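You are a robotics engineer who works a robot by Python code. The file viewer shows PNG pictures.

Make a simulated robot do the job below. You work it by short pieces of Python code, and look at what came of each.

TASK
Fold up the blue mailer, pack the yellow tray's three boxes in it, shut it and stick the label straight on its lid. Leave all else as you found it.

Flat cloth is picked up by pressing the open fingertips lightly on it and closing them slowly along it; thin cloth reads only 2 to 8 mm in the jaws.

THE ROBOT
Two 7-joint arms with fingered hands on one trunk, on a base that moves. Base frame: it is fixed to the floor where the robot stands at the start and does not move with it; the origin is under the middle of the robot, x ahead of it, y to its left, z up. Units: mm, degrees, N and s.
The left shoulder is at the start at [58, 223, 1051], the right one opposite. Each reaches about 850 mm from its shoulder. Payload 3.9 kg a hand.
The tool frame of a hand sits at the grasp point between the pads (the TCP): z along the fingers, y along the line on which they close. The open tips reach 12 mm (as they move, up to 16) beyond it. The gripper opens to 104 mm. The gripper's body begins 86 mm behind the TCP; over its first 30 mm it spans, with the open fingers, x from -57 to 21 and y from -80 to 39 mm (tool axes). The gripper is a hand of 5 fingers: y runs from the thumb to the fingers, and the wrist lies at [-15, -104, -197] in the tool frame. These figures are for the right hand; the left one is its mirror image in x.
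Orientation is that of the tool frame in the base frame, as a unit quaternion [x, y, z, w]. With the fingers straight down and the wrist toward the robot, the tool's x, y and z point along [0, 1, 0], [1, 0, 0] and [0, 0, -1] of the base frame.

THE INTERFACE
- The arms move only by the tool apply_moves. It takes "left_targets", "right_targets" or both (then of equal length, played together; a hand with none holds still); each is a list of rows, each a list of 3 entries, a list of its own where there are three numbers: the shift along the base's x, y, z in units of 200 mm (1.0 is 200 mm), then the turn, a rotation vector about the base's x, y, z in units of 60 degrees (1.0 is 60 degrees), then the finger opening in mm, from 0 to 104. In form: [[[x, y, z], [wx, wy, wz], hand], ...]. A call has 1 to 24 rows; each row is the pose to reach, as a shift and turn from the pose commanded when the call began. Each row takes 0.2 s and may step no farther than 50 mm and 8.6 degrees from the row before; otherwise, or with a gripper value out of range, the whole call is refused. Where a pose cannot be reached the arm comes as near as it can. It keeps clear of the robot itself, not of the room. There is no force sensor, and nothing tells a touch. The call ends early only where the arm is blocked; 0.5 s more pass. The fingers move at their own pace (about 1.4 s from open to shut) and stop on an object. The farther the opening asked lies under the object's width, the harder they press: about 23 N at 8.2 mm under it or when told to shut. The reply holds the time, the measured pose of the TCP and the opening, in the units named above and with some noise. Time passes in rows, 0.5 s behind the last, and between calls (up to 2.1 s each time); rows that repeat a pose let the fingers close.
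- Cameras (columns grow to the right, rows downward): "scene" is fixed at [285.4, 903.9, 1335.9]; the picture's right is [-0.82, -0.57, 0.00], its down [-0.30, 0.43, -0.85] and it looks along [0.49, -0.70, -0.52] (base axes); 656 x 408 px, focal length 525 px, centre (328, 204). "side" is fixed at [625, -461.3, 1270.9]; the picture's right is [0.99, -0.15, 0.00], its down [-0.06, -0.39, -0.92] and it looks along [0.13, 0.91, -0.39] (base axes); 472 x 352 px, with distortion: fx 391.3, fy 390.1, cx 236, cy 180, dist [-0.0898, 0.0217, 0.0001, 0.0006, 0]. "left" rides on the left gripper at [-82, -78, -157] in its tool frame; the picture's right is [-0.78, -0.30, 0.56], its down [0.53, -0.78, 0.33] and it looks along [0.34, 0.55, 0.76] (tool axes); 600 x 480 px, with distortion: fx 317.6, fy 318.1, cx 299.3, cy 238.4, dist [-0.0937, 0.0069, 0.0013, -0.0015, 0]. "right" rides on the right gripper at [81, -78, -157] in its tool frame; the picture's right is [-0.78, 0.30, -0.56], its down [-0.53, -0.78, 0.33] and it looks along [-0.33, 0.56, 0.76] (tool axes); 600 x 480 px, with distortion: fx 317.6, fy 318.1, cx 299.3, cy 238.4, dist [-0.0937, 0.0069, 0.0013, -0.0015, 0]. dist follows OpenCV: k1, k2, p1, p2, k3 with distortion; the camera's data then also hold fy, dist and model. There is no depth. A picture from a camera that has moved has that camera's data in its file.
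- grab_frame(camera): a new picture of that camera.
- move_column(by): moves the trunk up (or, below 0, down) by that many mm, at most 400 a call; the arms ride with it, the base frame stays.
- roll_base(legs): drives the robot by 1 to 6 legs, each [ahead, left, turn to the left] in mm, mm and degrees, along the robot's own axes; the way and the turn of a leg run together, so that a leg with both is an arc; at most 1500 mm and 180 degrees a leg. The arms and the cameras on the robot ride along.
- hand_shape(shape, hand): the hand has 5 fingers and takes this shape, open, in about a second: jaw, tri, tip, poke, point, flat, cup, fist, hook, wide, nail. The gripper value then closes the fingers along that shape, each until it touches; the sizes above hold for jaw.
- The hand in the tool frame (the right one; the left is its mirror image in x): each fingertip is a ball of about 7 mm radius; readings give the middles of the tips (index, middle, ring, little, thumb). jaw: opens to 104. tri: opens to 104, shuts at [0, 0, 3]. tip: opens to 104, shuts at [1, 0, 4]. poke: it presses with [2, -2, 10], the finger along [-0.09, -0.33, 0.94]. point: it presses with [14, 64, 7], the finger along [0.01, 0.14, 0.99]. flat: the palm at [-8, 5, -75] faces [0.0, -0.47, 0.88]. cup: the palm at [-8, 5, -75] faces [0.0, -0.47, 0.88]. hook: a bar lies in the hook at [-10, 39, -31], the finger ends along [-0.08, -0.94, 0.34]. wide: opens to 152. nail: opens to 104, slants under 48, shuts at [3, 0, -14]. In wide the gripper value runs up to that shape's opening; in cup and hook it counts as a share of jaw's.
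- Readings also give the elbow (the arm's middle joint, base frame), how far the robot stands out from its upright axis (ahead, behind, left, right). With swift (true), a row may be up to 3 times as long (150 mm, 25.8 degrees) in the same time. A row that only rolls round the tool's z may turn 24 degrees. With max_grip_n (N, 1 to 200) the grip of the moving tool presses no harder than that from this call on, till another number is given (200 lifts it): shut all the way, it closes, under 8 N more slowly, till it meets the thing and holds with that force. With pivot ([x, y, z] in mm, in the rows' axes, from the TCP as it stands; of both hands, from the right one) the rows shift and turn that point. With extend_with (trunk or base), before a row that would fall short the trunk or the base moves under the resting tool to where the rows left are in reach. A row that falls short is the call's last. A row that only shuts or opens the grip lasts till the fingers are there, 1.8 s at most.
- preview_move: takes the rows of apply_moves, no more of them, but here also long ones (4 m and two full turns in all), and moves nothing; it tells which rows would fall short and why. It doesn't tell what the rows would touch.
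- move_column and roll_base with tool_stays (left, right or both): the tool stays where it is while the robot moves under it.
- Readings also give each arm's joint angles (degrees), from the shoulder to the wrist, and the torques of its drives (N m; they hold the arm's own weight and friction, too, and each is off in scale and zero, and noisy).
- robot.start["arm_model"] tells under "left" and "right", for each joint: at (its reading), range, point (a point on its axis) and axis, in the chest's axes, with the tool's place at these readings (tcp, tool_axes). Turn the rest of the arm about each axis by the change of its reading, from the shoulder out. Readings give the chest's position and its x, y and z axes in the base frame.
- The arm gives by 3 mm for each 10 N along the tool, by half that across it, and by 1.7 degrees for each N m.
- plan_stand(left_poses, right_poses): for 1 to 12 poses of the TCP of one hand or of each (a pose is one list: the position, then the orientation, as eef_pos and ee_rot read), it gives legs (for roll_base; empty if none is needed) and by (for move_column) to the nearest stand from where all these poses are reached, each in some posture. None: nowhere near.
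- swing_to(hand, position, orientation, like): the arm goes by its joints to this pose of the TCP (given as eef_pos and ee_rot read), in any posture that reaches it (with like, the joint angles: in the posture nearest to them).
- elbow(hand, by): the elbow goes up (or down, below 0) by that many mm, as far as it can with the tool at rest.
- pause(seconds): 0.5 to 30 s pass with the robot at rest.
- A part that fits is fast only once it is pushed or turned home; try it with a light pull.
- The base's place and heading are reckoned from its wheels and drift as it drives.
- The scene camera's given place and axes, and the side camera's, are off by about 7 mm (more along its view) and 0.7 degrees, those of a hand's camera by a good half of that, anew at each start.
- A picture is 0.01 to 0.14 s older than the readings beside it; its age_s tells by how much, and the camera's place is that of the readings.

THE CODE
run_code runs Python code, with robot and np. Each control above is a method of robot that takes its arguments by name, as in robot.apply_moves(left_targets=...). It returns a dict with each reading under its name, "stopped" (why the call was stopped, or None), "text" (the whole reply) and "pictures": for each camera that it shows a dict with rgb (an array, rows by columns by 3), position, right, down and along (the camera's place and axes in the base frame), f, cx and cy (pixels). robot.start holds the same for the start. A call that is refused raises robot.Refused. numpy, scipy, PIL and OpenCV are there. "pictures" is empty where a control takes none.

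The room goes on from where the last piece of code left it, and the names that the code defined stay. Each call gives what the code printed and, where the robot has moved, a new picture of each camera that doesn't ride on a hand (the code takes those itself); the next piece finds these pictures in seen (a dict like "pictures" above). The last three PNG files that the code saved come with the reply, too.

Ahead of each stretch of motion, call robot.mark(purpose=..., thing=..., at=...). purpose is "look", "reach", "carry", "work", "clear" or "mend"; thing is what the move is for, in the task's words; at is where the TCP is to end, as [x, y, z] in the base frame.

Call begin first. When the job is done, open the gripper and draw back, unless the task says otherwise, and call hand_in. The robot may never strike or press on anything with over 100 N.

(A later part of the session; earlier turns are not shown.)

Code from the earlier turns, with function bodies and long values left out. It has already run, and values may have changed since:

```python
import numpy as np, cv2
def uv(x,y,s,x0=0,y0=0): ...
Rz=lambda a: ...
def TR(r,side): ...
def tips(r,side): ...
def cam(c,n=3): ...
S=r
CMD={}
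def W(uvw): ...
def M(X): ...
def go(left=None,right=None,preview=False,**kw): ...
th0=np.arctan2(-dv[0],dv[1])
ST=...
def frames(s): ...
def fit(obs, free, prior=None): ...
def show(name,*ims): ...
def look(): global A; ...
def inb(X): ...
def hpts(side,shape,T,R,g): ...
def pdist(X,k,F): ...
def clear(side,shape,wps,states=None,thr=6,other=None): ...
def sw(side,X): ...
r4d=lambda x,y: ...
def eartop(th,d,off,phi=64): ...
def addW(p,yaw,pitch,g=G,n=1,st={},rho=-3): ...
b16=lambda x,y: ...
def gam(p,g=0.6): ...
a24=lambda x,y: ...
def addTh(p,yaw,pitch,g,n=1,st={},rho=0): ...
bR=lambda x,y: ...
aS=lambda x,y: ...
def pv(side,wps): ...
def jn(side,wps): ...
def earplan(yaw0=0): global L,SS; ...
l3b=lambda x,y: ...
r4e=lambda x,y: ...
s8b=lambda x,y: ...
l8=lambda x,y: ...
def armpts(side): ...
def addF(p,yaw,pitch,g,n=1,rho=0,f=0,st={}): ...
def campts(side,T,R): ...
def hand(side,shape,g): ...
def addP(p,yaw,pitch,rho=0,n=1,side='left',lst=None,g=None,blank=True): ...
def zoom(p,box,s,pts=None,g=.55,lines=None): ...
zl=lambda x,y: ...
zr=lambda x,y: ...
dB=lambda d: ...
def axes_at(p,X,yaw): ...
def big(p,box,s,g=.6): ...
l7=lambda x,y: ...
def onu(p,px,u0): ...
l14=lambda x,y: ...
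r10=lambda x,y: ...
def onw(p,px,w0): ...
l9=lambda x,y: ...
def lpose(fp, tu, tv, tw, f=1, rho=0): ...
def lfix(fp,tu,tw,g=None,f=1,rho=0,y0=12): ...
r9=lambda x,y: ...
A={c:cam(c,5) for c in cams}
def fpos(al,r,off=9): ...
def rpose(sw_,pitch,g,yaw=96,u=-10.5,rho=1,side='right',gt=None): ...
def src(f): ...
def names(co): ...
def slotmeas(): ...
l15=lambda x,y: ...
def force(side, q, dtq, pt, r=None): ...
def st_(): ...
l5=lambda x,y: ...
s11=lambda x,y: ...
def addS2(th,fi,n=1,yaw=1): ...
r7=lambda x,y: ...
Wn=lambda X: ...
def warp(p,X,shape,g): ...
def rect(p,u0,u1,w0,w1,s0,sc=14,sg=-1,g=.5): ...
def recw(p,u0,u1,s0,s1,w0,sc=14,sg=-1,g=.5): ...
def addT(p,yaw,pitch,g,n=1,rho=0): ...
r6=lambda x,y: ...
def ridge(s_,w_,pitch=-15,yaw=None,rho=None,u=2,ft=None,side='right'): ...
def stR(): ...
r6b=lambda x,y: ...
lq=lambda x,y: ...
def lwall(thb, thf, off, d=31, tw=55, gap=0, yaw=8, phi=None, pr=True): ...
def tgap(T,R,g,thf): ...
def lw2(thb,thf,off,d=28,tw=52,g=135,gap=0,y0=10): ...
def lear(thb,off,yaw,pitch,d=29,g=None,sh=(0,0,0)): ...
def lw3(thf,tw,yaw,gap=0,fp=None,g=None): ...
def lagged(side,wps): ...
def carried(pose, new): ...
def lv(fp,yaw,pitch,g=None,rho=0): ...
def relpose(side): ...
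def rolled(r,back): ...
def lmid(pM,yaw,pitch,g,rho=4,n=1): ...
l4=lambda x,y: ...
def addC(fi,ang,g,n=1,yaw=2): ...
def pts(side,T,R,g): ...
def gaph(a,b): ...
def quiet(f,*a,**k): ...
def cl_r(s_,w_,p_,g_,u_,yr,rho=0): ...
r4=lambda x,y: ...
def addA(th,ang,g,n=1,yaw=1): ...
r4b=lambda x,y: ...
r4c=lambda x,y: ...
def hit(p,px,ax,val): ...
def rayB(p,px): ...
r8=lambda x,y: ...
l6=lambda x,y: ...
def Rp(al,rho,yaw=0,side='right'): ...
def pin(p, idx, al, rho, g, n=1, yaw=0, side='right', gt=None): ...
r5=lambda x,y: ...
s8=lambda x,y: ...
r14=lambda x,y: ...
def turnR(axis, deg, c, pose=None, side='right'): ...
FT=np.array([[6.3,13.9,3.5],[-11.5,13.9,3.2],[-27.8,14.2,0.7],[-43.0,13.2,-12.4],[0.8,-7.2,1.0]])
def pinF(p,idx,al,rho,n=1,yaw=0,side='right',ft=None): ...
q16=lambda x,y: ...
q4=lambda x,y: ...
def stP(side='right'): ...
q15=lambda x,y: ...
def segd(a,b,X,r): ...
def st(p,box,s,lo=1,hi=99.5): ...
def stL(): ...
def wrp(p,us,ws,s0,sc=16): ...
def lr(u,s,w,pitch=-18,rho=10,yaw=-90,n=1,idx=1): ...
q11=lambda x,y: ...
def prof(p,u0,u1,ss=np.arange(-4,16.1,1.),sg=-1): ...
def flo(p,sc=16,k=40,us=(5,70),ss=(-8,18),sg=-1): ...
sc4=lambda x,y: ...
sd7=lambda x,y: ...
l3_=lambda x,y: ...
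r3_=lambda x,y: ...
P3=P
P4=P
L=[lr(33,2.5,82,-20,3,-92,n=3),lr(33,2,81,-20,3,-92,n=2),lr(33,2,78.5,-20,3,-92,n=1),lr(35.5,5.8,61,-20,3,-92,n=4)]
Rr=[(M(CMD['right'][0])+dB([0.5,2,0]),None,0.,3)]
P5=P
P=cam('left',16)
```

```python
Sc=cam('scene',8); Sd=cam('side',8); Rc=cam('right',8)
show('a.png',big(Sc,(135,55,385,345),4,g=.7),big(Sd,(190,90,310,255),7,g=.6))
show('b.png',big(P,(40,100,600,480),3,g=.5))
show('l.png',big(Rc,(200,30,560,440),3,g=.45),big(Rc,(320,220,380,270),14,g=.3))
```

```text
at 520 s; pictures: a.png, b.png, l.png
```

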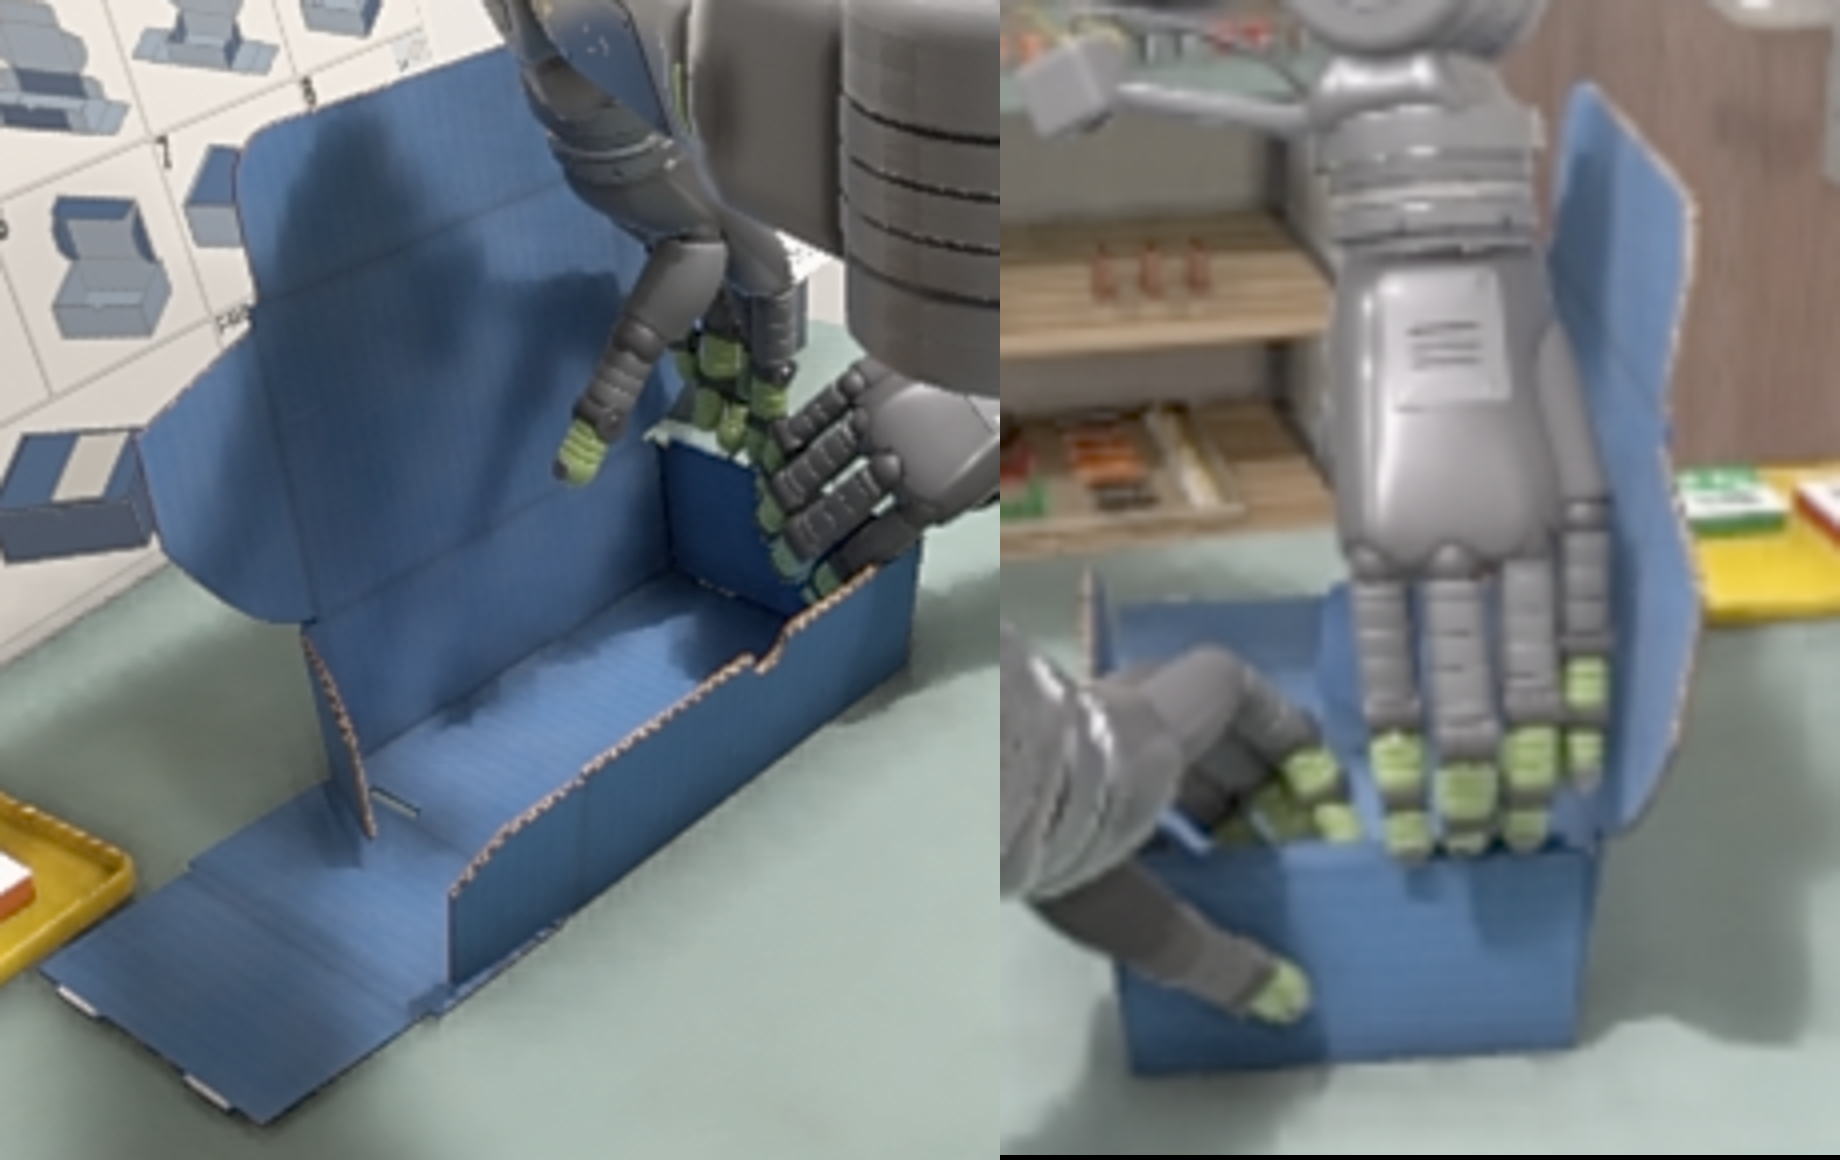

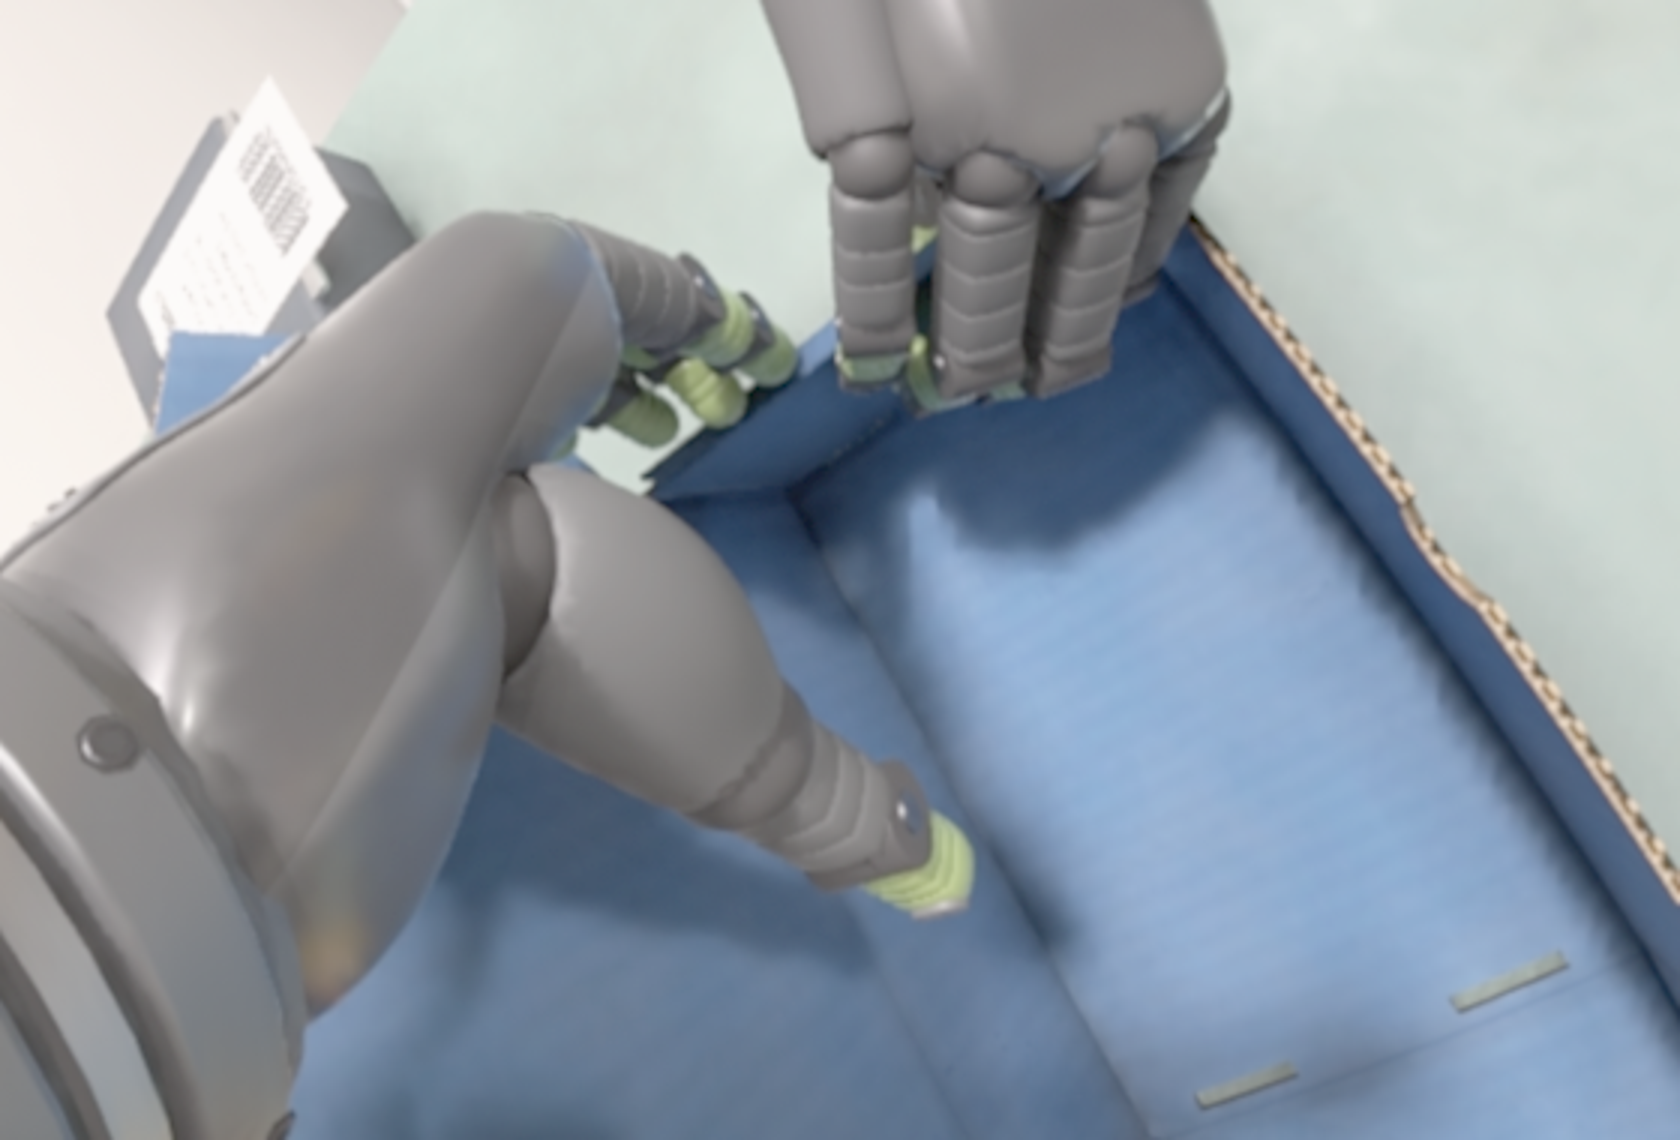

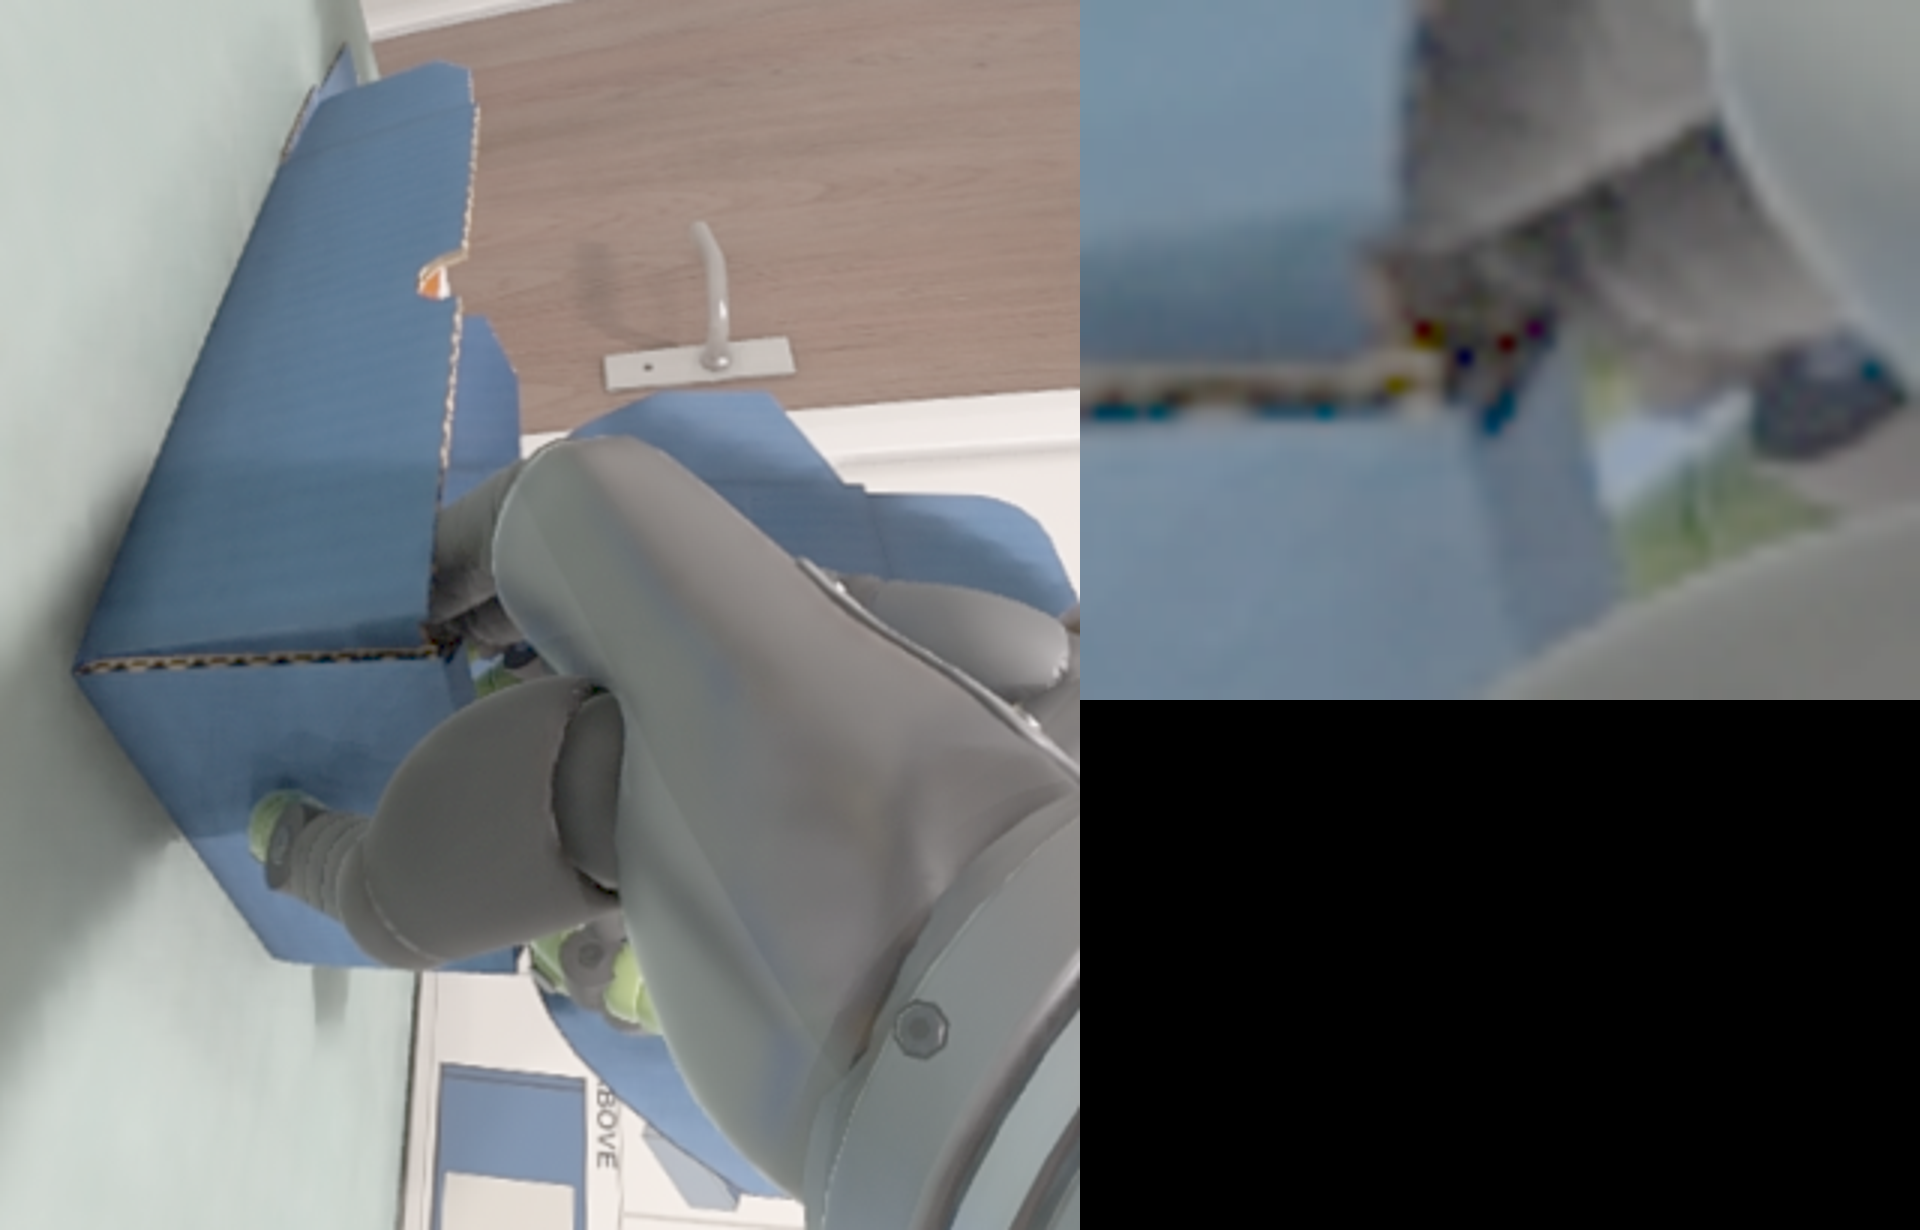

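```python
obs=[(Sc,sc4(40,970),'inL',(60,248)),(Sc,sc4(262,1122),'inL',(-60,248)),(Sc,sc4(138,437),'dustL',(236,155.3)),(Sc,sc4(450,890),'earLF',(-116.5,166.7)),(Sc,sc4(448,985),'earLF',(-72,166.7)),(Sc,sc4(748,655),'front',(-134,11,-1)),(Sc,sc4(670,570),'base',(67,-100)),
(Sc,sc4(372,838),'earLB',(71,166.7)),(Sc,sc4(357,755),'earLB',(116.5,166.7)),
(Sd,sd7(1132,1077),'outR',(-68,-107,-2)),(Sd,sd7(1570,1052),'outR',(68,-107,-2)),(Sd,sd7(1585,82),'tuck',(326,73)),
(P,l3_(1450,999),'base',(-21.2,98.8)),(P,l3_(1568,966),'base',(-48.8,103.3)),(P,l3_(1196,1097),'base',(48.8,98.8)),(P,l3_(1297,1075),'base',(21.2,103.3)),(P,l3_(1408,495),'front',(-134,-11,-1)),(P,l3_(1485,600),'front',(-134,11,-1)),(P,l3_(172,333),'dustR',(236,-155.3)),
(Rc,r3_(75,672),'outR',(-68,-107,-2)),(Rc,r3_(272,958),'outR',(68,-107,-2)),(Rc,r3_(457,297),'front',(-134,-11,-2)),(Rc,r3_(463,250),'front',(-134,11,-2)),(Rc,r3_(768,392),'dustL',(236,155.3)),(Rc,r3_(345,43),'inL',(-60,248)),(Rc,r3_(485,318),'earLB',(116.5,166.7)),(Rc,r3_(442,655),'outR',(-68,-176,-2))]
fit(obs,['u','v','w','roll','yaw','front','back','lid','outR','earLF','earLB'])
q14=lambda x,y:np.array(uv(x-1080,y,14,320,220))
for k,p,u_ in(('B1',(1490,425),-64),('B2',(1555,318),-64),('walltop',(1440,395),-68),('fronttop',(1410,250),-74),('earroot',(1370,255),-74)): print(k,hit(Rc,q14(*p),0,u_).round(1))
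print(inb(M(Rc['position'])))
```

```text
{'u': 85.1, 'v': 6.0, 'w': -1.1, 'roll': 0.6, 'yaw': -8.0, 'front': 85.0, 'back': 85.1, 'lid': -1.9, 'outR': 91.8, 'earLF': 4.9, 'earLB': 64.4} res [[-0.2, -0.1], [0.0, 0.2], [-0.5, 0.7], [-0.8, 0.5], [0.1, 0.4], [0.7, 1.5], [-2.0, 1.1], [0.4, 2.2], [-0.5, -2.3], [-0.2, 0.0], [1.2, 0.1], [0.9, 0.0], [0.5, -0.9], [1.4, -0.1], [0.5, -0.7], [1.8, 0.3], [1.3, 0.5], [1.0, -0.1], [6.6, -0.6], [0.4, 1.4], [2.4, 1.7], [0.0, 2.2], [-0.1, 1.7], [0.2, 2.3], [2.7, 1.1], [-0.5, 0.8], [1.6, 0.2]]
B1 [ -64.  -104.7   68.4]
B2 [-64.  -99.7  70.4]
walltop [ -68.  -106.5   67.3]
fronttop [ -74.  -104.8   67.1]
earroot [ -74.  -105.    65.7]
[[-189.11 -205.44   95.11]]
at 520 s; pictures: none, as the robot has not moved
```

```python
ST.update(w=0,roll=0,v=5.0,u=84.6,outR=91); yB=ST['yaw']; stP(); 
XR,rR=armpts('right'); cR_,crr=campts('right',M(TR(S,'right')[0]),TR(S,'right')[1]); XR=np.vstack([XR,cR_]); rR=np.r_[rR,crr]
T,R=turnR([0,1,0],6,[-27,-95,26]); T=T+dB([1,-0.5,1])
X=T+FT@(Rz(th0).T@R).T; print(np.c_[inb(X)[:,0],sw('right',X)].round(1).tolist())
Rr=[(T,R,0.,3)]
for fr in (85,90):
    for TT,RR in ((M(CMD['right'][0]),CMD['right'][1]),(T,R)):
        X,r_,n_=hpts('right','jaw',TT,RR,7); d=pdist(X,'front',frames(dict(ST,front=fr)))-r_; print(fr,d.min().round(1),n_[d.argmin()])
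L=[(M(CMD['left'][0])+dB([-2,-3,30]),None,None,3)];SS=[{}]
addF([15,-55,85],-55,-24,96,5,f=1)
addF([2,15,48],-10,-30,92,6,f=1)
addF([0,18,7],-5,-30,90,3,f=1)
addF([0,18,-2],-5,-30,90,2,f=1)
addF([0,18,-2],-5,-34,72,4,f=1)
clear('left','wide',L,None,thr=12,other=(XR,rR)); go(left=L,preview=True)
```

```text
[[-28.3, 12.2, 27.4], [-15.4, 11.7, 37.6], [-3.8, 10.9, 50.3], [-1.2, 10.1, 69.2], [-21.6, -9.6, 30.7]] [[5.4, 12.1, 4.1], [-11.0, 12.7, 4.0], [-28.0, 13.5, 1.2], [-41.6, 15.4, -12.0], [-3.3, -9.2, 2.7]]
F (array([ 4.1,  1.4, -0.9]), array([-0.4,  0.2, -0. ,  0.2, -0.2,  0.2, -0.2]))
[[-27.4, 13.2, 27.8], [-12.4, 11.9, 37.3], [0.1, 10.8, 48.0], [6.1, 6.9, 66.8], [-23.6, -8.4, 29.4]]
85 1.4 i1
85 9.0 i1
90 -3.0 i1
90 4.4 i1
[[1.0, -65.0, 86.0], [15.0, -55.0, 85.0], [30.0, -47.0, 88.0], [46.0, -43.0, 106.0], [-52.0, 21.0, 132.0]]
[[-1.0, -2.0, 49.0], [2.0, 15.0, 48.0], [8.0, 31.0, 51.0], [17.0, 45.0, 68.0], [-90.0, 20.0, 103.0]]
[[-1.0, 1.0, 8.0], [0.0, 18.0, 7.0], [4.0, 35.0, 10.0], [13.0, 49.0, 27.0], [-91.0, 15.0, 61.0]]
[[-1.0, 1.0, -1.0], [0.0, 18.0, -2.0], [4.0, 35.0, 1.0], [13.0, 49.0, 18.0], [-91.0, 15.0, 52.0]]
[[-1.0, 1.0, -1.0], [0.0, 18.0, -2.0], [5.0, 34.0, 1.0], [14.0, 49.0, 16.0], [-72.0, 13.0, 48.0]]
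0 wp 0 {'lid': (4.0, 'l2'), 'dustR': (7.2, 'palm')}
1 wp 0 {'lid': (5.8, 'l2'), 'dustR': (8.7, 'palm')}
2 wp 0 {'lid': (7.7, 'l2'), 'dustR': (10.4, 'palm')}
3 wp 1 {'lid': (11.0, 'l2')}
4 wp 1 {}
5 wp 1 {}
6 wp 1 {}
7 wp 1 {}
8 wp 2 {}
9 wp 2 {}
10 wp 2 {}
11 wp 2 {}
12 wp 2 {}
13 wp 2 {}
14 wp 3 {}
15 wp 3 {}
16 wp 3 {}
17 wp 4 {}
18 wp 4 {'base': (10.5, 'i2')}
19 wp 5 {'base': (9.8, 'i2'), 'table': (11.8, 'i2')}
20 wp 5 {'base': (9.1, 'i2'), 'table': (11.1, 'i2')}
21 wp 5 {'base': (8.4, 'i2'), 'table': (10.4, 'i2')}
22 wp 5 {'base': (7.7, 'i2'), 'table': (9.7, 'i2')}
23 rows: every row is in reach
left fingertips at the last pose, as now bent (base frame): [[759.0, 335.0, 814.0], [760.0, 351.0, 815.0], [766.0, 368.0, 816.0], [778.0, 382.0, 832.0], [667.0, 354.0, 879.0]]
at 520 s; pictures: scene, side
```

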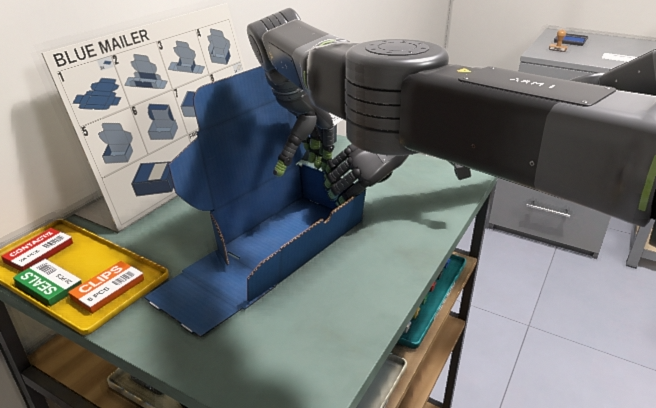

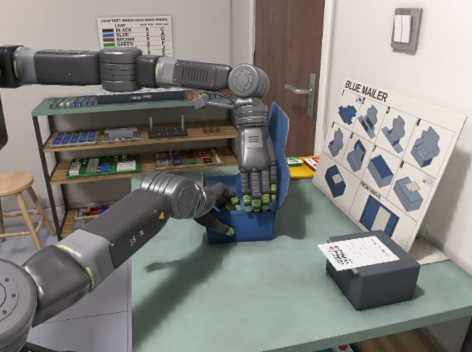

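```python
robot.mark(purpose='work',thing='blue mailer right side wall: hold it against the ears',at=[float(x) for x in W(Rr[0][0])])
go(right=Rr)
L=[(M(CMD['left'][0])+dB([-2,-3,30]),None,None,3)];SS=[{}]
addF([15,-52,85],-55,-24,96,5,f=1)
addF([2,22,48],-10,-30,90,6,f=1)
addF([2,28,7],-5,-30,88,3,f=1)
addF([3,28,-2],-5,-30,88,2,f=1)
robot.mark(purpose='reach',thing='blue mailer front wall',at=[float(x) for x in W(L[-1][0])])
go(left=L,right=[(None,None,0.,1)],max_grip_n=20); look(); stP(); print(inb(M(tips(S,'left'))).round(1).tolist())
```

```text
left tcp [ 98.99 -55.35  94.71] err [-2.67 -7.06 12.41] 2.7deg g 102.8 q [ 89.  -9. -92.  27. 106. -76. -67.] tq [8.35, 1.23, -2.27, -1.34, -1.91, -0.23, -0.22]
   tips [[85.0, -106.8, 73.7], [101.5, -109.6, 73.5], [115.4, -113.7, 79.2], [130.6, -121.7, 98.3], [108.2, 0.8, 110.1]]
right tcp [ 42.81 -98.52  32.01] err [-3.26  0.58  1.22] 0.5deg g 10.2 q [ 46.  42. -56. 101.  63. -41. -47.] tq [13.82, 4.82, 6.26, 4.86, -0.14, 1.18, 0.24]
   tips [[42.0, -85.4, 27.6], [55.6, -87.8, 36.4], [68.3, -90.3, 47.9], [72.5, -91.7, 66.4], [46.0, -108.0, 30.1]]
  >> right joints allow a turn about the tool's z of: [90.0, -220.0]
[[1.0, -62.0, 86.0], [15.0, -52.0, 85.0], [30.0, -44.0, 88.0], [46.0, -40.0, 106.0], [-52.0, 24.0, 132.0]]
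[[-1.0, 5.0, 49.0], [2.0, 22.0, 48.0], [8.0, 38.0, 51.0], [17.0, 52.0, 68.0], [-89.0, 27.0, 102.0]]
[[1.0, 11.0, 8.0], [2.0, 28.0, 7.0], [6.0, 45.0, 10.0], [15.0, 59.0, 27.0], [-87.0, 25.0, 60.0]]
[[2.0, 11.0, -1.0], [3.0, 28.0, -2.0], [7.0, 45.0, 1.0], [16.0, 59.0, 18.0], [-86.0, 25.0, 51.0]]
left tcp [49.87 29.84 35.11] err [ 1.95 -1.26  8.15] 1.2deg g 86.1 q [  92.   10. -107.   64.   92.  -68.   42.] tq [12.25, 0.15, 1.23, -0.32, -0.05, 0.19, -0.15]
   tips [[84.5, 16.1, 8.3], [91.2, 32.4, 8.0], [99.8, 47.0, 9.9], [109.3, 60.3, 24.0], [2.8, 40.3, 59.0]]
right tcp [ 45.84 -98.28  29.11] err [-0.23  0.82 -1.68] 0.5deg g 9.3 q [ 46.  42. -56. 101.  63. -41. -47.] tq [13.01, 3.96, 5.61, 4.72, 0.27, 0.76, 0.37]
   tips [[43.5, -86.1, 24.6], [58.0, -87.8, 32.5], [70.2, -88.9, 44.4], [75.7, -91.4, 63.4], [48.1, -106.1, 28.2]]
  >> left joints allow a turn about the tool's z of: [60.0, -70.0]
  >> right joints allow a turn about the tool's z of: [90.0, -220.0]
[[-28.0, 11.0, 25.6], [-13.4, 11.4, 33.5], [-1.2, 12.0, 45.4], [4.7, 10.3, 64.4], [-20.6, -8.1, 29.2]] [[6.5, 11.0, 3.3], [-10.0, 12.2, 4.4], [-26.6, 14.3, 1.0], [-41.6, 15.4, -12.0], [-2.8, -7.6, 1.5]]
F (array([ 0. , -0.8,  1.2]), array([ 0.2, -0.2,  0. , -0. , -0.1, -0.2,  0.1]))
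[[-1.6, 11.0, 8.3], [2.7, 28.1, 8.0], [9.2, 43.7, 9.9], [16.8, 58.2, 24.0], [-86.0, 23.6, 59.0]]
at 526 s; pictures: scene, side, a.png, b.png
```

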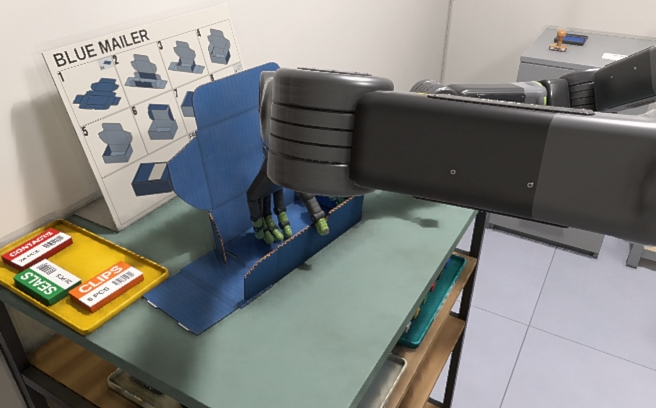

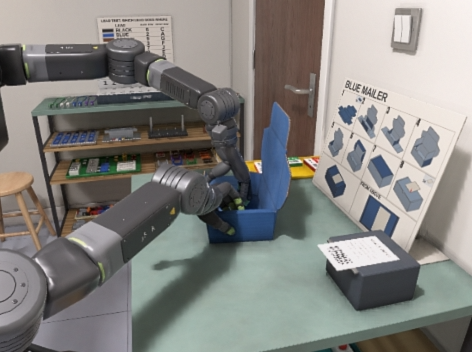

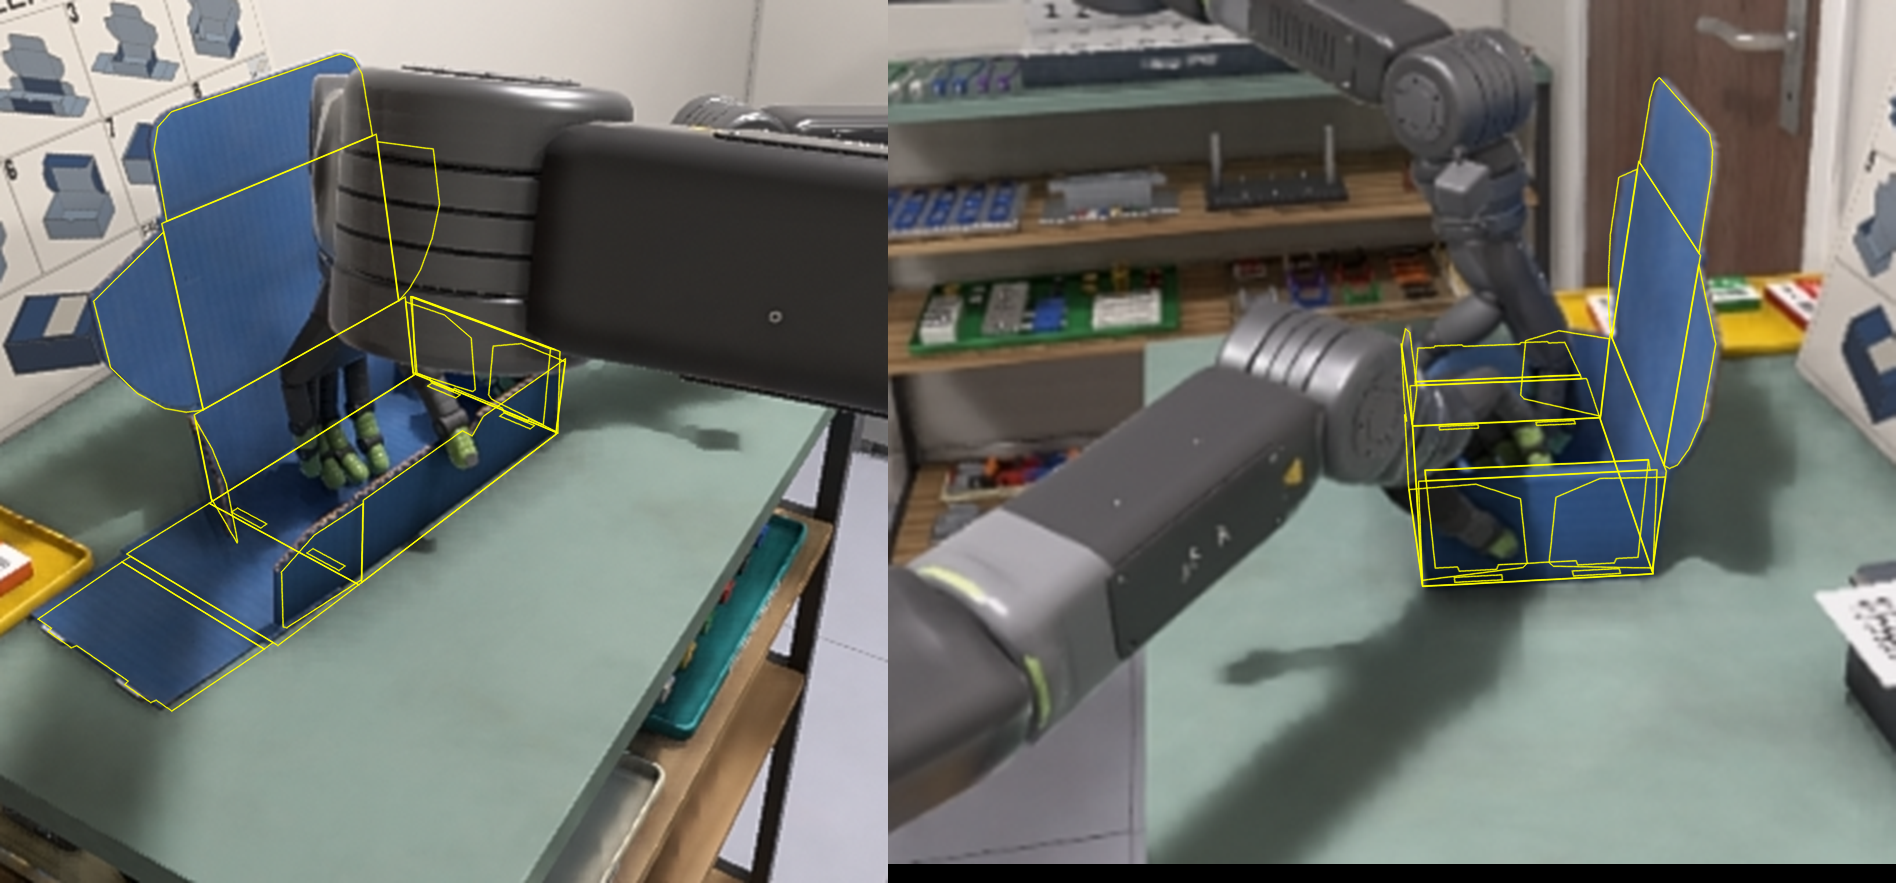

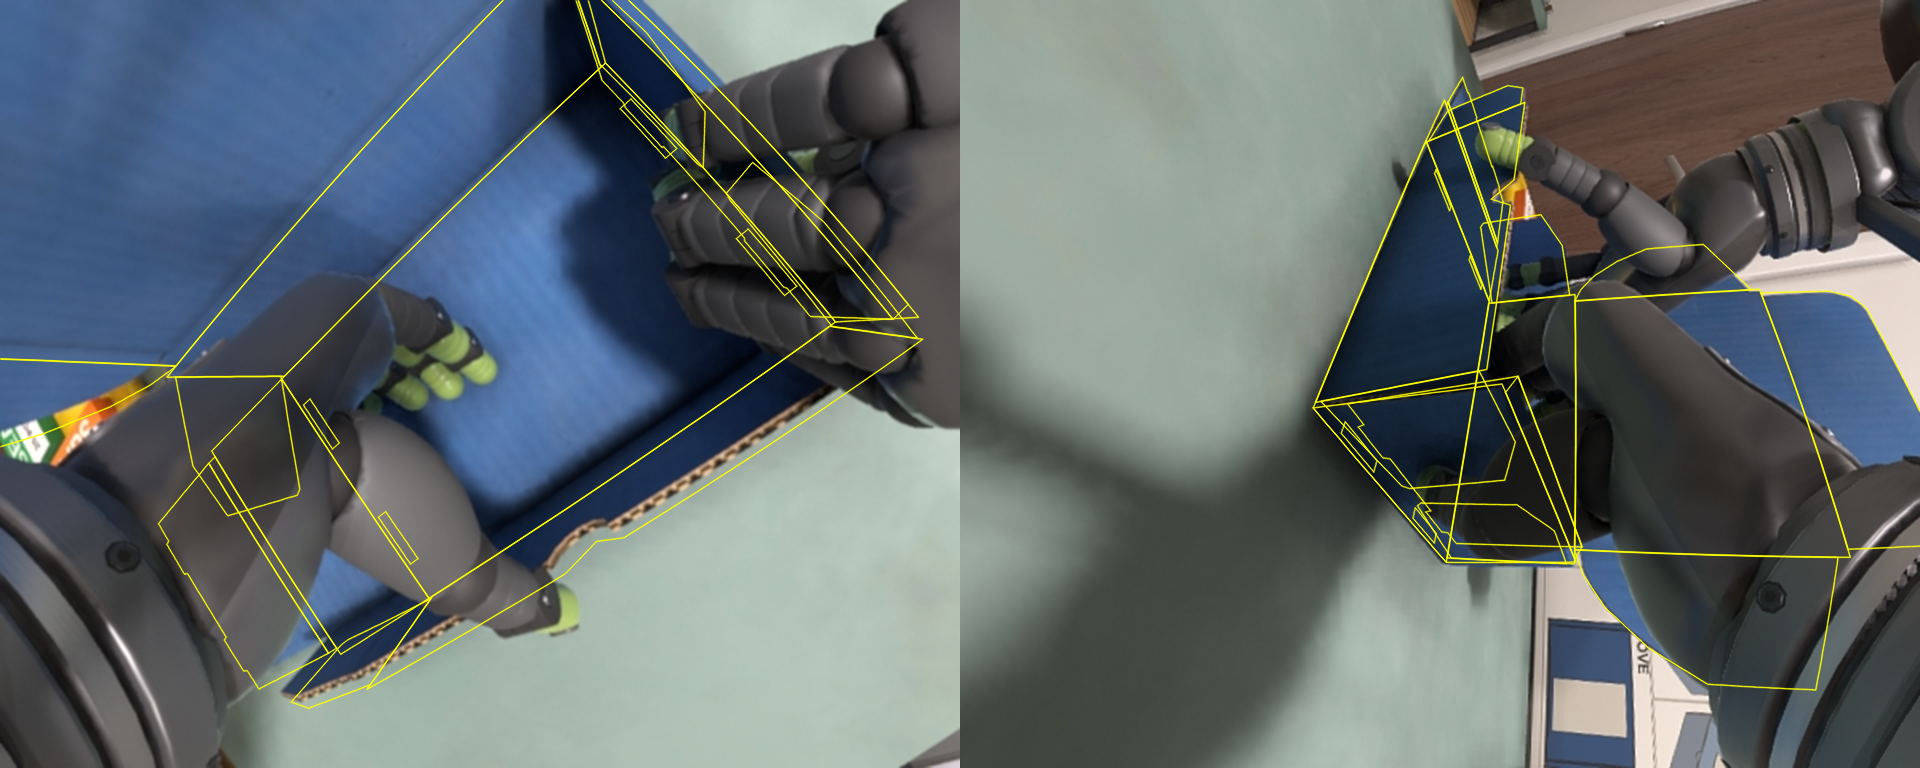

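```python
P=cam('left',12); Rc=cam('right',8); Sd=cam('side',8); Sc=cam('scene',6)
show('a.png',big(Rc,(200,200,410,380),6,g=.35),big(Rc,(325,215,370,265),16,g=.3))
show('b.png',st(P,(350,0,470,120),8),big(Sd,(205,180,295,250),11,g=.6))
show('l.png',big(Sc,(135,55,385,345),4,g=.7),big(P,(300,180,600,420),3,g=.5))
```

```text
at 526 s; pictures: a.png, b.png, l.png
```

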